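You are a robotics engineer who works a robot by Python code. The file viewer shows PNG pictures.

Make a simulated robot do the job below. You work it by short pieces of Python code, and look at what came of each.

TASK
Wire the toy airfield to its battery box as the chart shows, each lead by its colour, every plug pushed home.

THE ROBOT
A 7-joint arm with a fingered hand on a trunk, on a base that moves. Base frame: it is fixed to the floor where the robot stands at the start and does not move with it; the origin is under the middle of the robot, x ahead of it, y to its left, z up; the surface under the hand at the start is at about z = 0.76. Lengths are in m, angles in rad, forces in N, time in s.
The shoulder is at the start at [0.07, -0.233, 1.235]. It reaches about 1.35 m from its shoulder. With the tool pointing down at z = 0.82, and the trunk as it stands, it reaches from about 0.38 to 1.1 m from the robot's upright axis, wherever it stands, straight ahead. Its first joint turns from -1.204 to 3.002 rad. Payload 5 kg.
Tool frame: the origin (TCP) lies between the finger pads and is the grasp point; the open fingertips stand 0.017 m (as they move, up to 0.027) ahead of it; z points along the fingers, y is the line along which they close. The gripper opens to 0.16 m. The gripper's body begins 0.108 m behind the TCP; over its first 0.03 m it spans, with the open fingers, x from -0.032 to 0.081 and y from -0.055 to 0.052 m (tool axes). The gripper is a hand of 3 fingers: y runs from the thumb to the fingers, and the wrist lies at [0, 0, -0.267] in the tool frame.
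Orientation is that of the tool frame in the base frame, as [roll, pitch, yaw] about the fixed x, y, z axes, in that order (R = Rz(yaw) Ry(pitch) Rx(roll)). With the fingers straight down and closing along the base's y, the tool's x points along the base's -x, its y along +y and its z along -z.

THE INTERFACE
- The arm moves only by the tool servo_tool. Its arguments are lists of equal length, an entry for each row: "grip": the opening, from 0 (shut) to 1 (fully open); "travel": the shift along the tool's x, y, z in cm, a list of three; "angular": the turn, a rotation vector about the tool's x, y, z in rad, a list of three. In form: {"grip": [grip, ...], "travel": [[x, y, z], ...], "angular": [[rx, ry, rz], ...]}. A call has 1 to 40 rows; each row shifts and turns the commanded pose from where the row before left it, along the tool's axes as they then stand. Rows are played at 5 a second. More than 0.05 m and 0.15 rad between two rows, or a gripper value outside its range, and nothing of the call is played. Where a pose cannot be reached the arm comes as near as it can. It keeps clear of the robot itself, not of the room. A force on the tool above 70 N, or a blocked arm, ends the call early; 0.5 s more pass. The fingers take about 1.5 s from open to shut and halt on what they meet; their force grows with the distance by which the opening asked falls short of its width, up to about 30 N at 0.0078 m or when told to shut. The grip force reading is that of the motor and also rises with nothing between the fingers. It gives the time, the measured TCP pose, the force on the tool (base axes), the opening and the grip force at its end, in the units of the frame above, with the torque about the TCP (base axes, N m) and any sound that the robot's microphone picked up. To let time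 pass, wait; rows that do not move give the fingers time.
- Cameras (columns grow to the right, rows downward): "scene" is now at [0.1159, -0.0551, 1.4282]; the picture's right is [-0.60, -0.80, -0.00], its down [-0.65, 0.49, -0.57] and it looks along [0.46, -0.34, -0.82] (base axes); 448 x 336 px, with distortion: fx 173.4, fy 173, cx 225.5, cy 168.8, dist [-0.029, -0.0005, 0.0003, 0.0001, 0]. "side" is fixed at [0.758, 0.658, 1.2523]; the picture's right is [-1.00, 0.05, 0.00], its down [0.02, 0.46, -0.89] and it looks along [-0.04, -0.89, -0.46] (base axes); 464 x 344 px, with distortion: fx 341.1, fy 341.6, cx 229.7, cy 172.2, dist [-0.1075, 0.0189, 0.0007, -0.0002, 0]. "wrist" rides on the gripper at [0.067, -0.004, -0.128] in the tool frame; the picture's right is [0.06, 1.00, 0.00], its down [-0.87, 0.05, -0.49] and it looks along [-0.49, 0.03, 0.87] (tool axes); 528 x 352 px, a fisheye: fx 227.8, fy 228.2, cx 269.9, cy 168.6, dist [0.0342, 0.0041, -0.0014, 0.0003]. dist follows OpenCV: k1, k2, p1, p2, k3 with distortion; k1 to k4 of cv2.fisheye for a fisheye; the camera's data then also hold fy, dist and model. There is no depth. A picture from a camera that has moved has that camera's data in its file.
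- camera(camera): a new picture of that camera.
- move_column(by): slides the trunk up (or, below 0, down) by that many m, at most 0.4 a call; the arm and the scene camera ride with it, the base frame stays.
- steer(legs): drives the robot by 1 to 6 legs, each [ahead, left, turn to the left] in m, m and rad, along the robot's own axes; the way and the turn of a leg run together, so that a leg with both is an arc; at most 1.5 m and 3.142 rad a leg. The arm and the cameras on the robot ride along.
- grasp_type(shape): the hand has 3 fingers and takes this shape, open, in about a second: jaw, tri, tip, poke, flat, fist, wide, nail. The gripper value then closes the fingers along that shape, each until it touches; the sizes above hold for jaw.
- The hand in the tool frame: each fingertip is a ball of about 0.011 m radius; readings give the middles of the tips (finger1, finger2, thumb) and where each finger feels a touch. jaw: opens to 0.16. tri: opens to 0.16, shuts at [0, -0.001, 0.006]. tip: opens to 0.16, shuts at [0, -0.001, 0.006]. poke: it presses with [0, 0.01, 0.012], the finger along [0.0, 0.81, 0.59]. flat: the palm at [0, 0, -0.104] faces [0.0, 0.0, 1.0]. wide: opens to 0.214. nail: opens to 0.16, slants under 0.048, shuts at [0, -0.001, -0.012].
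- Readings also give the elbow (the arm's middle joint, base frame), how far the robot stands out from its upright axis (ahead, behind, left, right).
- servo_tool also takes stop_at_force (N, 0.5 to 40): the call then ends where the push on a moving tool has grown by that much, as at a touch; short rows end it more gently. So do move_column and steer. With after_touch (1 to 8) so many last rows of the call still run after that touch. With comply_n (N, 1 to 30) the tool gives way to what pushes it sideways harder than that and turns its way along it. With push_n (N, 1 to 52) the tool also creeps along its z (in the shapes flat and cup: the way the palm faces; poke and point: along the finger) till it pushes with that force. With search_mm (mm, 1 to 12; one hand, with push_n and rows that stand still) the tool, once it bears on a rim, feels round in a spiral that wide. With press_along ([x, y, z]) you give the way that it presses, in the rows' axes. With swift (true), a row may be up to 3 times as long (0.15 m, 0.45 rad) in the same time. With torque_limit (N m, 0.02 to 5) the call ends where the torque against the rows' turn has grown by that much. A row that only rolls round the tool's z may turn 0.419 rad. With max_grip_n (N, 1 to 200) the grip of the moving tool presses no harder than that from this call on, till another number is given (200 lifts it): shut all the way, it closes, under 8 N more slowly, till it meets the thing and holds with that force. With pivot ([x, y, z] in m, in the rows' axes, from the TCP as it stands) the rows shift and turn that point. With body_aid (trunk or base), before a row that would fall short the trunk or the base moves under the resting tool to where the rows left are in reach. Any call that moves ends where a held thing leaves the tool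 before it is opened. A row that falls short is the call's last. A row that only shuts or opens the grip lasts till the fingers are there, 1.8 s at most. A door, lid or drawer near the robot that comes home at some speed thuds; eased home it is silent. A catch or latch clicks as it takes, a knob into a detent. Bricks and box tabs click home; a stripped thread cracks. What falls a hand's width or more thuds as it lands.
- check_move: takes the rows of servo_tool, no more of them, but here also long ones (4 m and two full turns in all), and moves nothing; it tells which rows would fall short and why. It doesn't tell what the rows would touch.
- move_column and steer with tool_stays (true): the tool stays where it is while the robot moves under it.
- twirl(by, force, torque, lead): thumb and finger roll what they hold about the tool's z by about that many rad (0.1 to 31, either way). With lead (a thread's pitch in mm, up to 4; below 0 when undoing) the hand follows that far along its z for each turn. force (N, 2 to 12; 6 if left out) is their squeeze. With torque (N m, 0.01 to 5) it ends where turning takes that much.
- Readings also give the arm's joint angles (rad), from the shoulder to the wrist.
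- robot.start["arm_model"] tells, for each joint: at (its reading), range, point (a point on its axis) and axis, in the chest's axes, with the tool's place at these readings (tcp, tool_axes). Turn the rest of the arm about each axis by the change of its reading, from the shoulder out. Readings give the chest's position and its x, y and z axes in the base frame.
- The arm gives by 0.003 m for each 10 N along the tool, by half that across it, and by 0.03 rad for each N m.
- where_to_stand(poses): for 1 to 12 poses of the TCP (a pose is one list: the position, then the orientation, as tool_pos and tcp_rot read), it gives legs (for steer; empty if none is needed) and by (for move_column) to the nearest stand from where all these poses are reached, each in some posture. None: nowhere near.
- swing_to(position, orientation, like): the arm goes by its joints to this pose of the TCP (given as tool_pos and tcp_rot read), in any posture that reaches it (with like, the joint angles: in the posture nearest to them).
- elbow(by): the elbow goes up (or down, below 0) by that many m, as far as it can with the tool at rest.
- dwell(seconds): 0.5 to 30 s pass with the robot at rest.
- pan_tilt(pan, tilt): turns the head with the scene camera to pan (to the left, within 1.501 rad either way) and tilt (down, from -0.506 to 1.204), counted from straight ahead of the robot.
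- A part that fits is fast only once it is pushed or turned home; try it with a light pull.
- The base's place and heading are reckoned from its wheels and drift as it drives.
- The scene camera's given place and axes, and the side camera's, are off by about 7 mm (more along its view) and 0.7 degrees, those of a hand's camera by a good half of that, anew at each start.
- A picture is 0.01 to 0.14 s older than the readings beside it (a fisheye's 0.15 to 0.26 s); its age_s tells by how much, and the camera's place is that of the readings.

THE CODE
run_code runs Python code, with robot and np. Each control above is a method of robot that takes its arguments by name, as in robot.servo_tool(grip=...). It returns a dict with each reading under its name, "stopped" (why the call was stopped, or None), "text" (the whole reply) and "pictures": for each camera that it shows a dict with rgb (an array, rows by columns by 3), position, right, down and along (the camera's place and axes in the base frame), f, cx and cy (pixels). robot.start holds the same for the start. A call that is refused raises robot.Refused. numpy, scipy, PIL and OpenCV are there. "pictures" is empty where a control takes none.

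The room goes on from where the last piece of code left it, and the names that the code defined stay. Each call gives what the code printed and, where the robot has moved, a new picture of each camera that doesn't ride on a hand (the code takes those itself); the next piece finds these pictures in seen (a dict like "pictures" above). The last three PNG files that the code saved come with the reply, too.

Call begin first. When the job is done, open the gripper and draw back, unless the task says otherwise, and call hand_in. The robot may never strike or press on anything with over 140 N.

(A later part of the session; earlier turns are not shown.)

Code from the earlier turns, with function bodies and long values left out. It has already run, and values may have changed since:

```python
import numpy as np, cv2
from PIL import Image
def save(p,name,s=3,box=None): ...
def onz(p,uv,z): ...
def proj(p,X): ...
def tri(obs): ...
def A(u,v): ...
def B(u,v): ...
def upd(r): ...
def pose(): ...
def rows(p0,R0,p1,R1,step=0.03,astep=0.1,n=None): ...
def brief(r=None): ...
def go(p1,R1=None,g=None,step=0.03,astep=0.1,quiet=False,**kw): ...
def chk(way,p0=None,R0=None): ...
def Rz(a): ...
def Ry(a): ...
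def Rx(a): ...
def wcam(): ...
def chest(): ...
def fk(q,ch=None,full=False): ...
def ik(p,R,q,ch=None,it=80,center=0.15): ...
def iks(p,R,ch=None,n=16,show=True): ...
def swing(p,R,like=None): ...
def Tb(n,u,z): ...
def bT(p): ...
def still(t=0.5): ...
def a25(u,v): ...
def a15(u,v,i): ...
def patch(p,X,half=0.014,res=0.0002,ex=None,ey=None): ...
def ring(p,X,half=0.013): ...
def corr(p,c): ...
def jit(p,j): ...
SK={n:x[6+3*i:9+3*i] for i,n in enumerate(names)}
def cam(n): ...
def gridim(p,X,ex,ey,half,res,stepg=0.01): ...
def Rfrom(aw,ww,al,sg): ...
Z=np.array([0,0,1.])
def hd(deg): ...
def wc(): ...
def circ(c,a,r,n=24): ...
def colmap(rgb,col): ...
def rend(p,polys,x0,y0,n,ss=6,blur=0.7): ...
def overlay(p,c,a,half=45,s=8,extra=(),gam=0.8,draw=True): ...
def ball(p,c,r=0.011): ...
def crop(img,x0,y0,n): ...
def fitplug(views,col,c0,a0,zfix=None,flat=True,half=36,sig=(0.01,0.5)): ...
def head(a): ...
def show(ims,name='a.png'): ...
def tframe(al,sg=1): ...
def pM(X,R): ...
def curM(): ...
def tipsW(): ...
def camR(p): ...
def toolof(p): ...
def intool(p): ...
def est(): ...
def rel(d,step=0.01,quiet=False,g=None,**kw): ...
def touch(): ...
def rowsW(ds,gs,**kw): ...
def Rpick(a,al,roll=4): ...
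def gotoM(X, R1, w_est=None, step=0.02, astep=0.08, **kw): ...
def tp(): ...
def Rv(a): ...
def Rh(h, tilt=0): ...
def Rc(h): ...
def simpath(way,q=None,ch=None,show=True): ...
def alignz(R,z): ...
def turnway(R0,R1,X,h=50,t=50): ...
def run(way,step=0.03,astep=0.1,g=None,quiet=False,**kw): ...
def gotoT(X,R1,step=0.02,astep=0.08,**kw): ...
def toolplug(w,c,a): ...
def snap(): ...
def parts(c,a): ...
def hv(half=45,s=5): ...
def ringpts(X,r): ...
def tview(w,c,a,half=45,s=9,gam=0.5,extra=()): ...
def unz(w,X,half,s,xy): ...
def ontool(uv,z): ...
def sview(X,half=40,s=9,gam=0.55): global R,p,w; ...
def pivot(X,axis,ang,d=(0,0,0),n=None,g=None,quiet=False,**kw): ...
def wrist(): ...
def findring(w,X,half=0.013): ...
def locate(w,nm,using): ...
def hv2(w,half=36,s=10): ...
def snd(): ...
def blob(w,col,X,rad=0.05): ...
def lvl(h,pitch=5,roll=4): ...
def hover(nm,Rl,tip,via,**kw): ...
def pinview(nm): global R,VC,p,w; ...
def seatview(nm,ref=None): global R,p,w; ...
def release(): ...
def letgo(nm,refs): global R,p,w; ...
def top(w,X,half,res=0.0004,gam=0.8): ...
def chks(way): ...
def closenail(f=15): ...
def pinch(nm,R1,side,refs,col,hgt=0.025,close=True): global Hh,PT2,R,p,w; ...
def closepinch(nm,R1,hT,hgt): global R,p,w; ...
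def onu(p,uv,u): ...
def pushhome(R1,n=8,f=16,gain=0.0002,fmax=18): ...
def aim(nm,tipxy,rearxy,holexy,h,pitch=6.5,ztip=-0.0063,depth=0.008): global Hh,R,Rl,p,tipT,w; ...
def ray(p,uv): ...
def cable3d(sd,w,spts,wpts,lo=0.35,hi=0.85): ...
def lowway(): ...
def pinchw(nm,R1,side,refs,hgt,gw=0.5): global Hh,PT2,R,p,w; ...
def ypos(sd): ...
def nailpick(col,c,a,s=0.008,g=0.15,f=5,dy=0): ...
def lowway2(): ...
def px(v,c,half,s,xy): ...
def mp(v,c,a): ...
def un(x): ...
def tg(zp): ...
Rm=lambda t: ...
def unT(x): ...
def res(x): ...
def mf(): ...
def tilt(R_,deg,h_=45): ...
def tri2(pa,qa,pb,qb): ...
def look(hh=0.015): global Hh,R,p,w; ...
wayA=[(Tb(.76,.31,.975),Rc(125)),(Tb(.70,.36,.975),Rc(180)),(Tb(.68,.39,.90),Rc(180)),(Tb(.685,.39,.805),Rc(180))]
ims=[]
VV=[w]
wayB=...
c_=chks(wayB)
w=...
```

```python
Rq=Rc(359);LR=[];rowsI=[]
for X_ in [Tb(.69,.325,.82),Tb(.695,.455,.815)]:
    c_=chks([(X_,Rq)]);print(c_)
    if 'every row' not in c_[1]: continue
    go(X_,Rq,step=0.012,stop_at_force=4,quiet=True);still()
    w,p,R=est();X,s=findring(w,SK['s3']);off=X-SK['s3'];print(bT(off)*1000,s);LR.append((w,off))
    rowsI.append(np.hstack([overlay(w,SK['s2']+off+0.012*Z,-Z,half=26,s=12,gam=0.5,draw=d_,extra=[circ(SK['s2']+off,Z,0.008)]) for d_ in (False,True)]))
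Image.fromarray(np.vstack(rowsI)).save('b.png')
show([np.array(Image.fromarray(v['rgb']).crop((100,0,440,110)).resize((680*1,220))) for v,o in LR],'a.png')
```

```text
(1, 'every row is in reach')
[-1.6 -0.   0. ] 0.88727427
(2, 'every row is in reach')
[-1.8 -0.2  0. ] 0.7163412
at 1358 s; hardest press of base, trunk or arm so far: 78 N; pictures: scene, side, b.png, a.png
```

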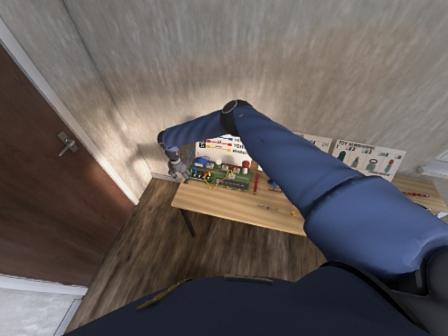

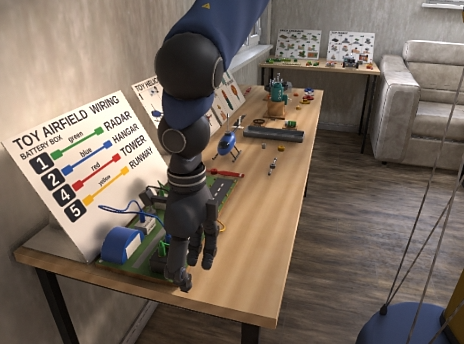

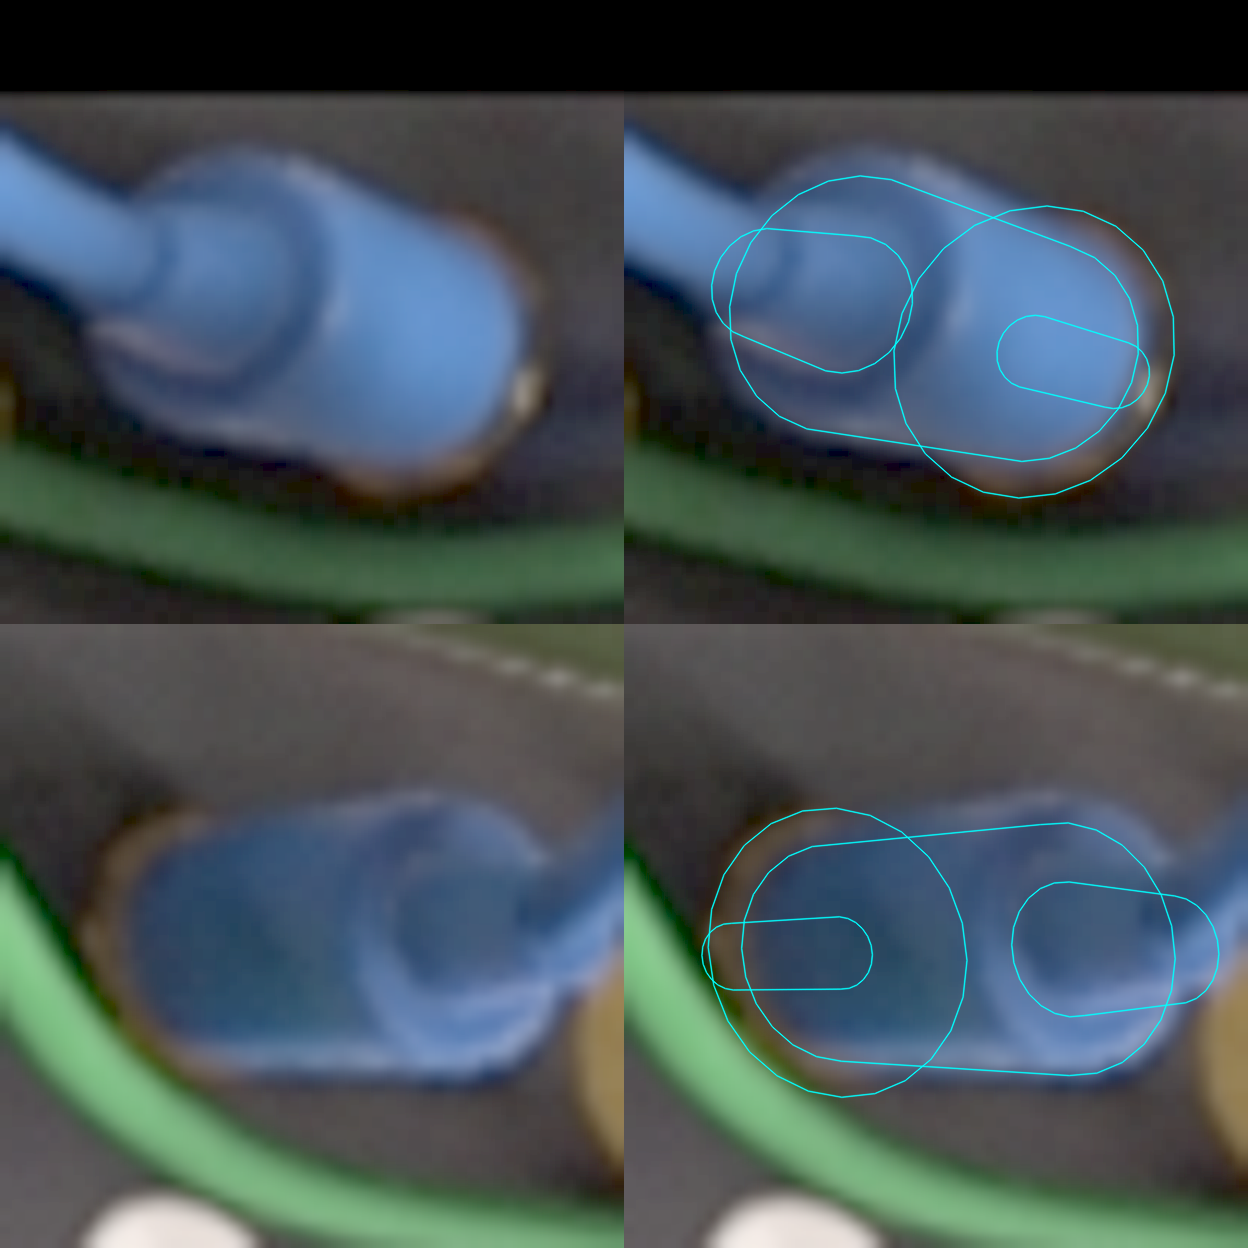

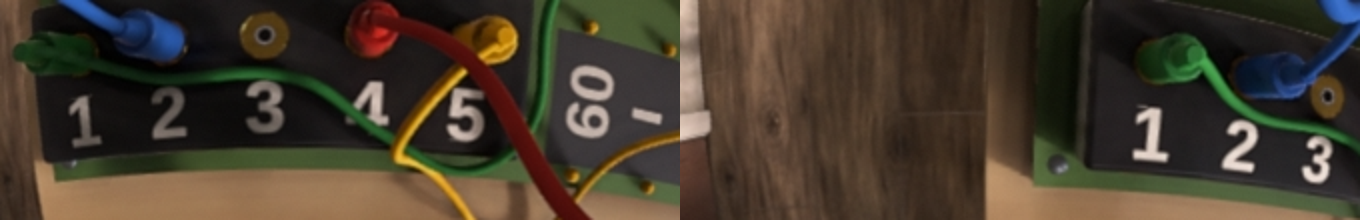

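```python
wayC=[(Tb(.645,.44,.83),Rq),(Tb(.64,.36,.97),Rq),(Tb(.64,.30,.98),Rc(270)),(Tb(.68,.25,.975),Rc(180)),(Tb(.77,.20,.965),Rc(180))]
c_=chks(wayC);print(c_)
if 'every row' in c_[1]:
    run(wayC[:1],step=0.012,stop_at_force=4);run(wayC[1:],step=0.025,astep=0.12,g=0.7);still()
    w,p,R=est();save(w,'a.png',2.5)
    show([overlay(w,SK[n_]+0.012*Z,-Z,half=20,s=8,gam=0.6,draw=False) for n_ in ['runway','tower','radar','hangar']],'b.png')
    show([overlay(w,SK[n_]+0.012*Z,-Z,half=20,s=8,gam=0.6) for n_ in ['runway','tower','radar','hangar']],'c.png')
```

```text
(17, 'every row is in reach')
t 1360.2 pos [0.7574 0.1924 0.8288] rot [-3.141 -0.004 -0.367] F [-0.7, 0.5, -0.6] T [0.01, -0.03, -0.01] op 0.04 gf 0.1 stop None
[1.389, -0.115, -2.149, 1.143, -0.99, 0.044, -1.447] [0.62 0.08 1.43]
t 1368.5 pos [ 0.7936 -0.0774  0.965 ] rot [ 3.136 -0.009  2.796] F [-0.6, 0.2, 1.4] T [0.03, -0.03, -0.01] op 0.1104 gf 0.0 stop None
[1.471, 0.41, -1.881, 1.525, -1.213, -0.073, 1.461] [ 0.7  -0.19  1.48]
at 1369 s; hardest press of base, trunk or arm so far: 78 N; pictures: scene, side, a.png, b.png, c.png
```

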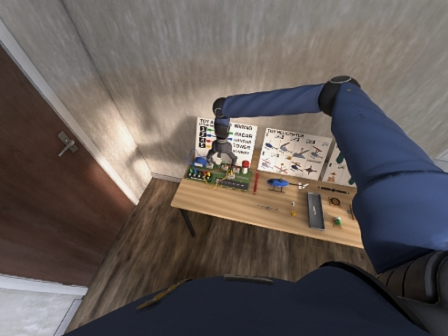

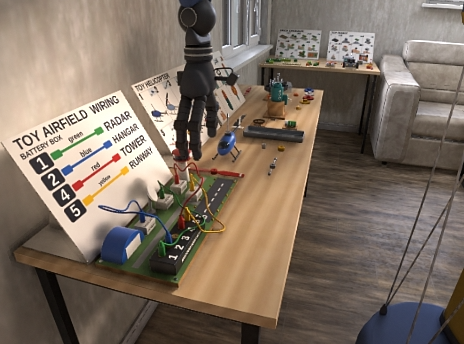

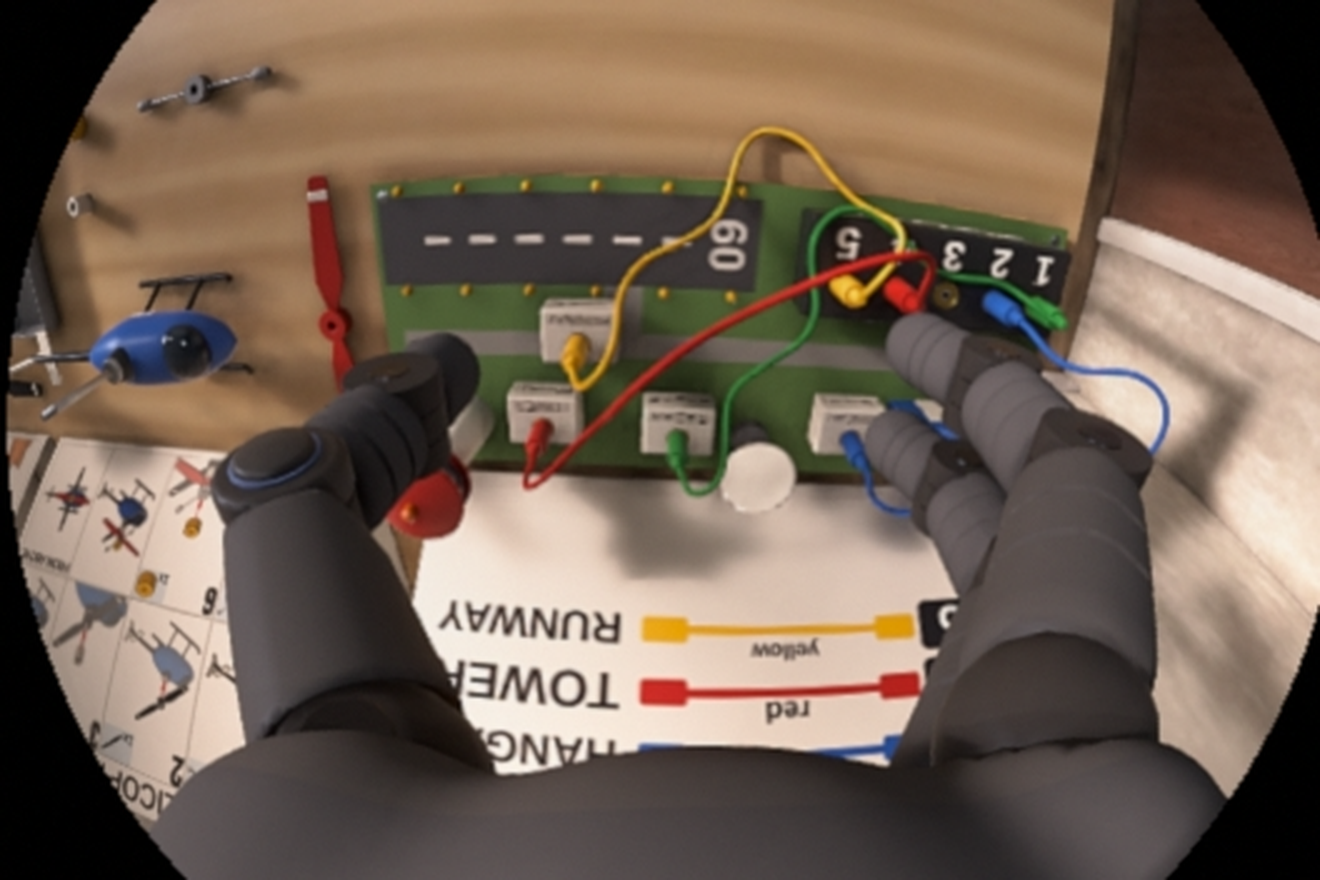

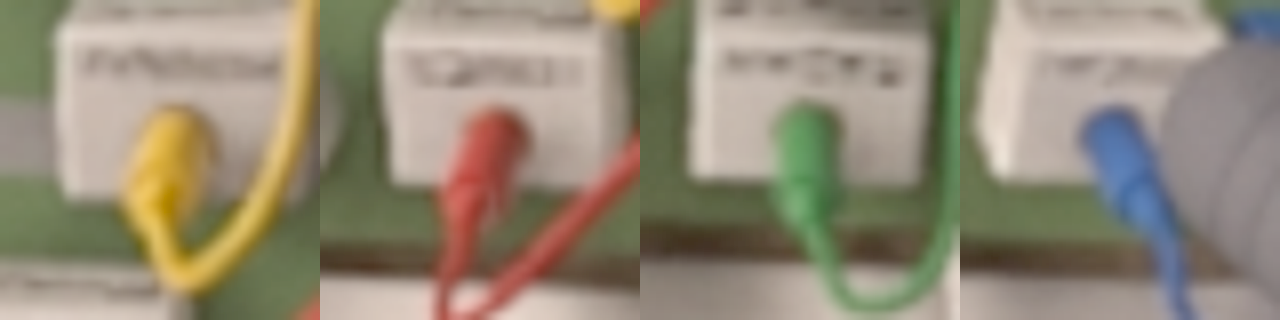

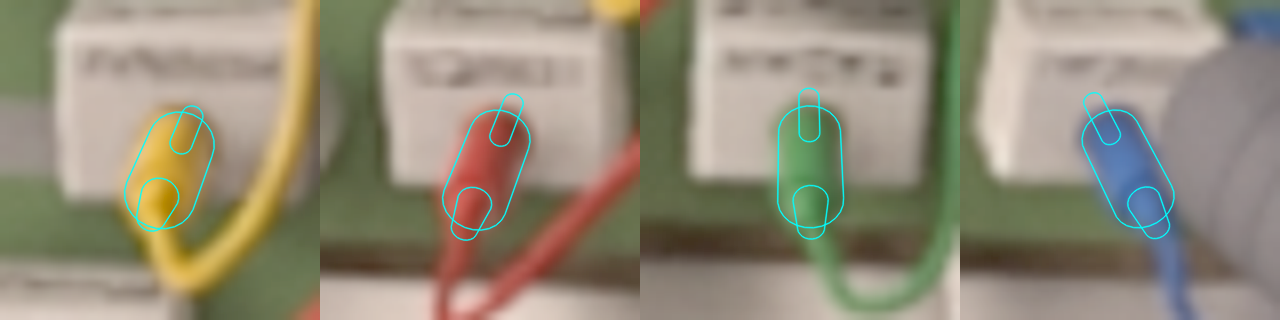

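```python
wayD=[(Tb(.68,.18,1.0),Rc(180)),(Tb(.55,.12,1.02),Rc(180))]
c_=chks(wayD);print(c_)
if 'every row' in c_[1]:
    run(wayD,step=0.03)
rowsW([[0,0,0]]*4,[1.0]*4)
upd(robot.dwell(seconds=3));print(snd())
s0=robot.start['pictures']['side']['rgb'];s1=cam('side')['rgb']
box=(90,70,340,335)
show([np.array(Image.fromarray(x).crop(box).resize((750,795),Image.LANCZOS)) for x in (s0,s1)],'a.png')
save(s1,'b.png',8,(100,140,250,280))
```

```text
(4, 'every row is in reach')
t 1371.3 pos [ 0.5591 -0.0742  1.0209] rot [-3.138  0.004  2.791] F [0.0, 0.5, 0.3] T [-0.03, -0.01, -0.02] op 0.1104 gf 0.1 stop None
[1.597, 0.48, -2.0, 2.142, -1.21, -0.206, 1.972] [ 0.71 -0.23  1.54]
t 1372.9 pos [ 0.559  -0.0738  1.0212] rot [-3.138  0.004  2.791] F [0.3, 0.0, -0.6] T [0.01, -0.02, 0.02] op 0.1598 gf 0.1 stop None
[]
at 1376 s; hardest press of base, trunk or arm so far: 78 N; pictures: scene, side, a.png, b.png
```

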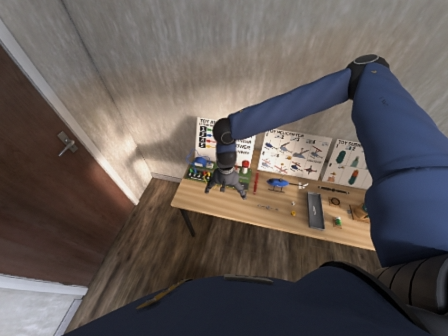

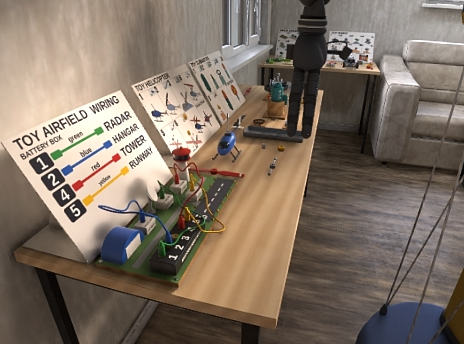

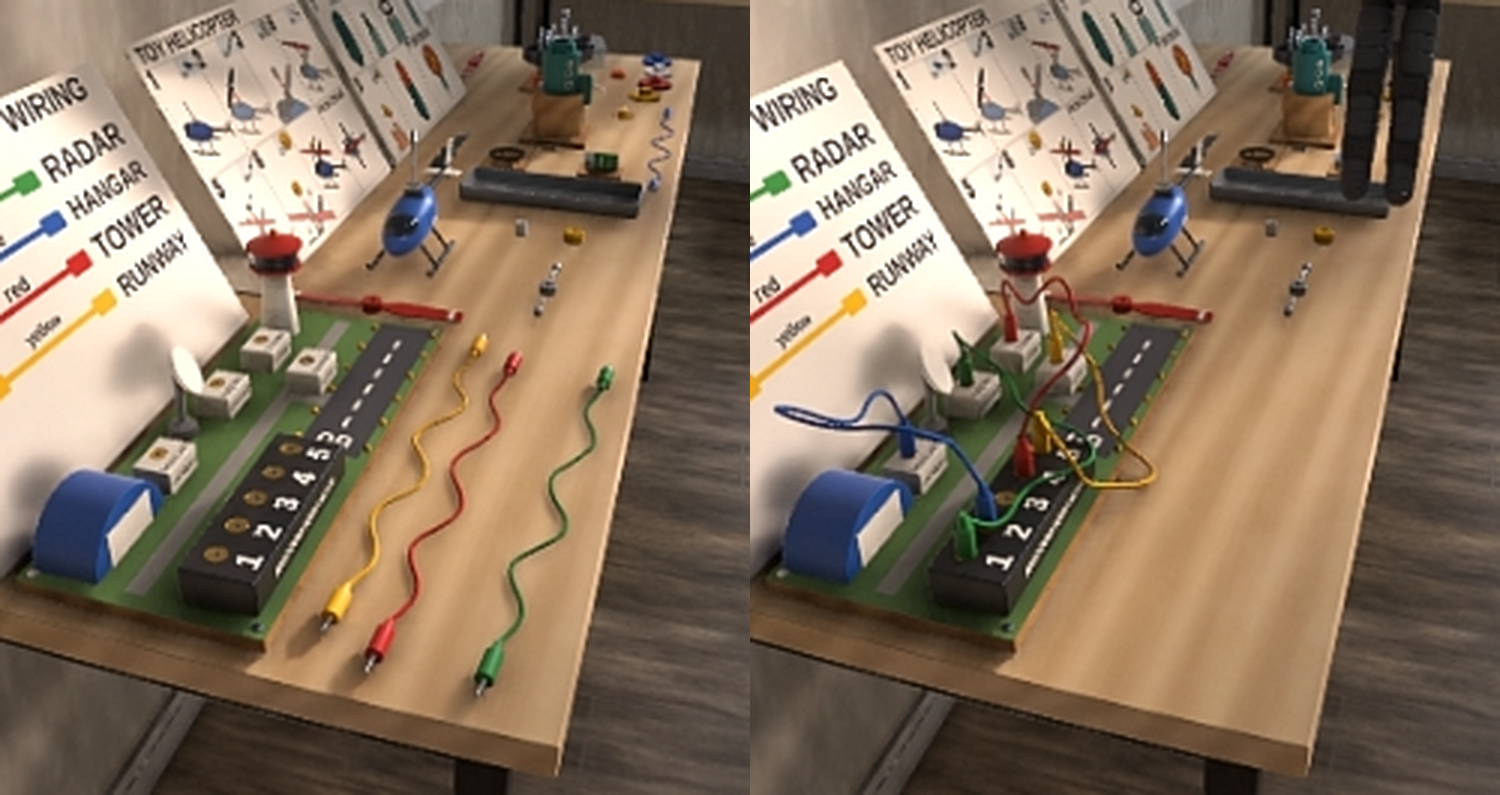

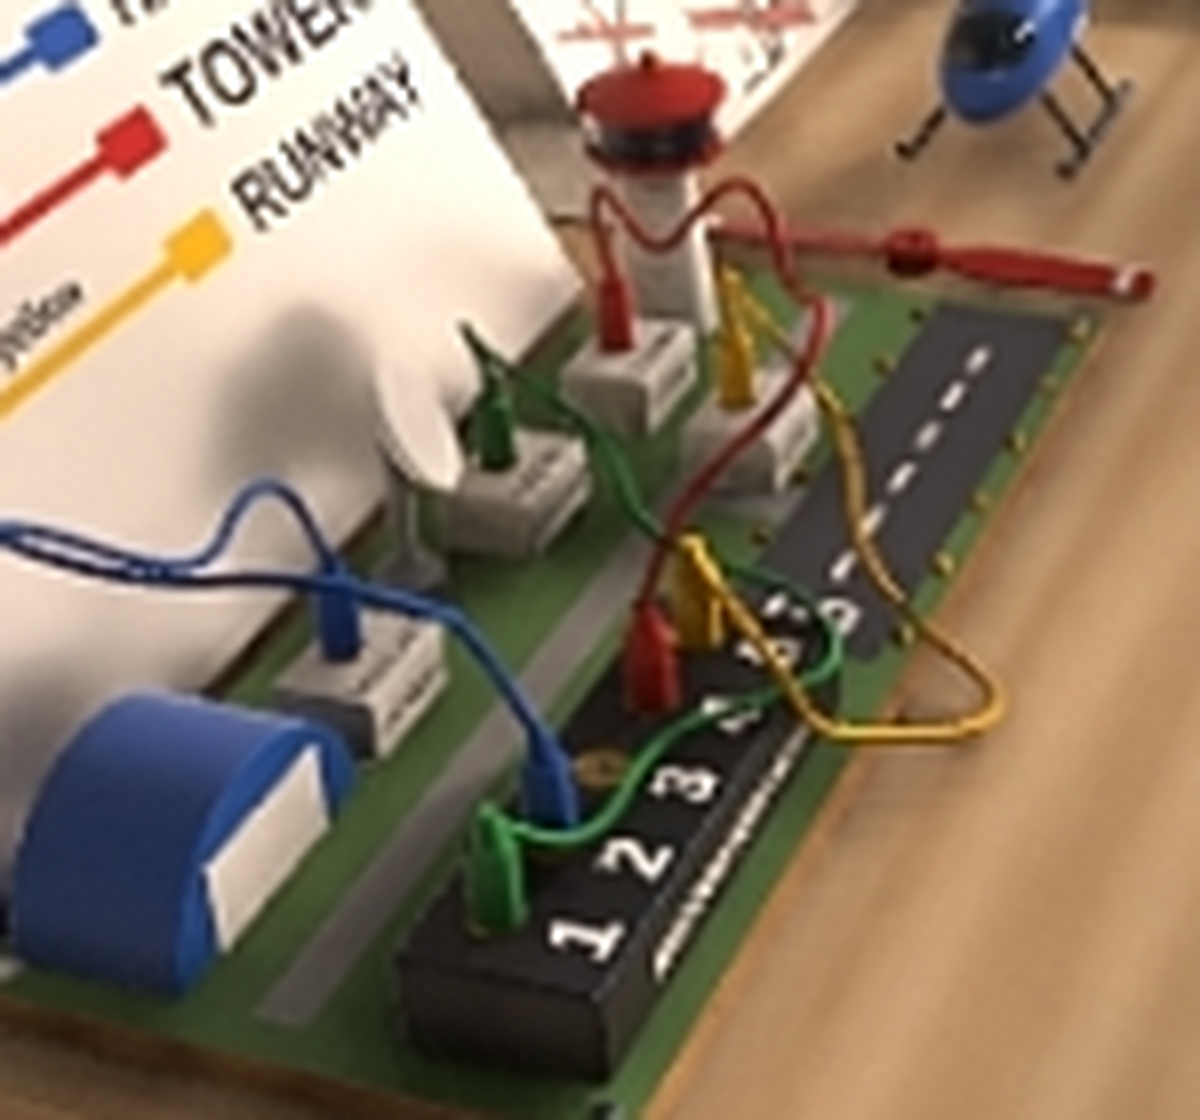

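Request:
hand_in()

```text
Handed in.
```

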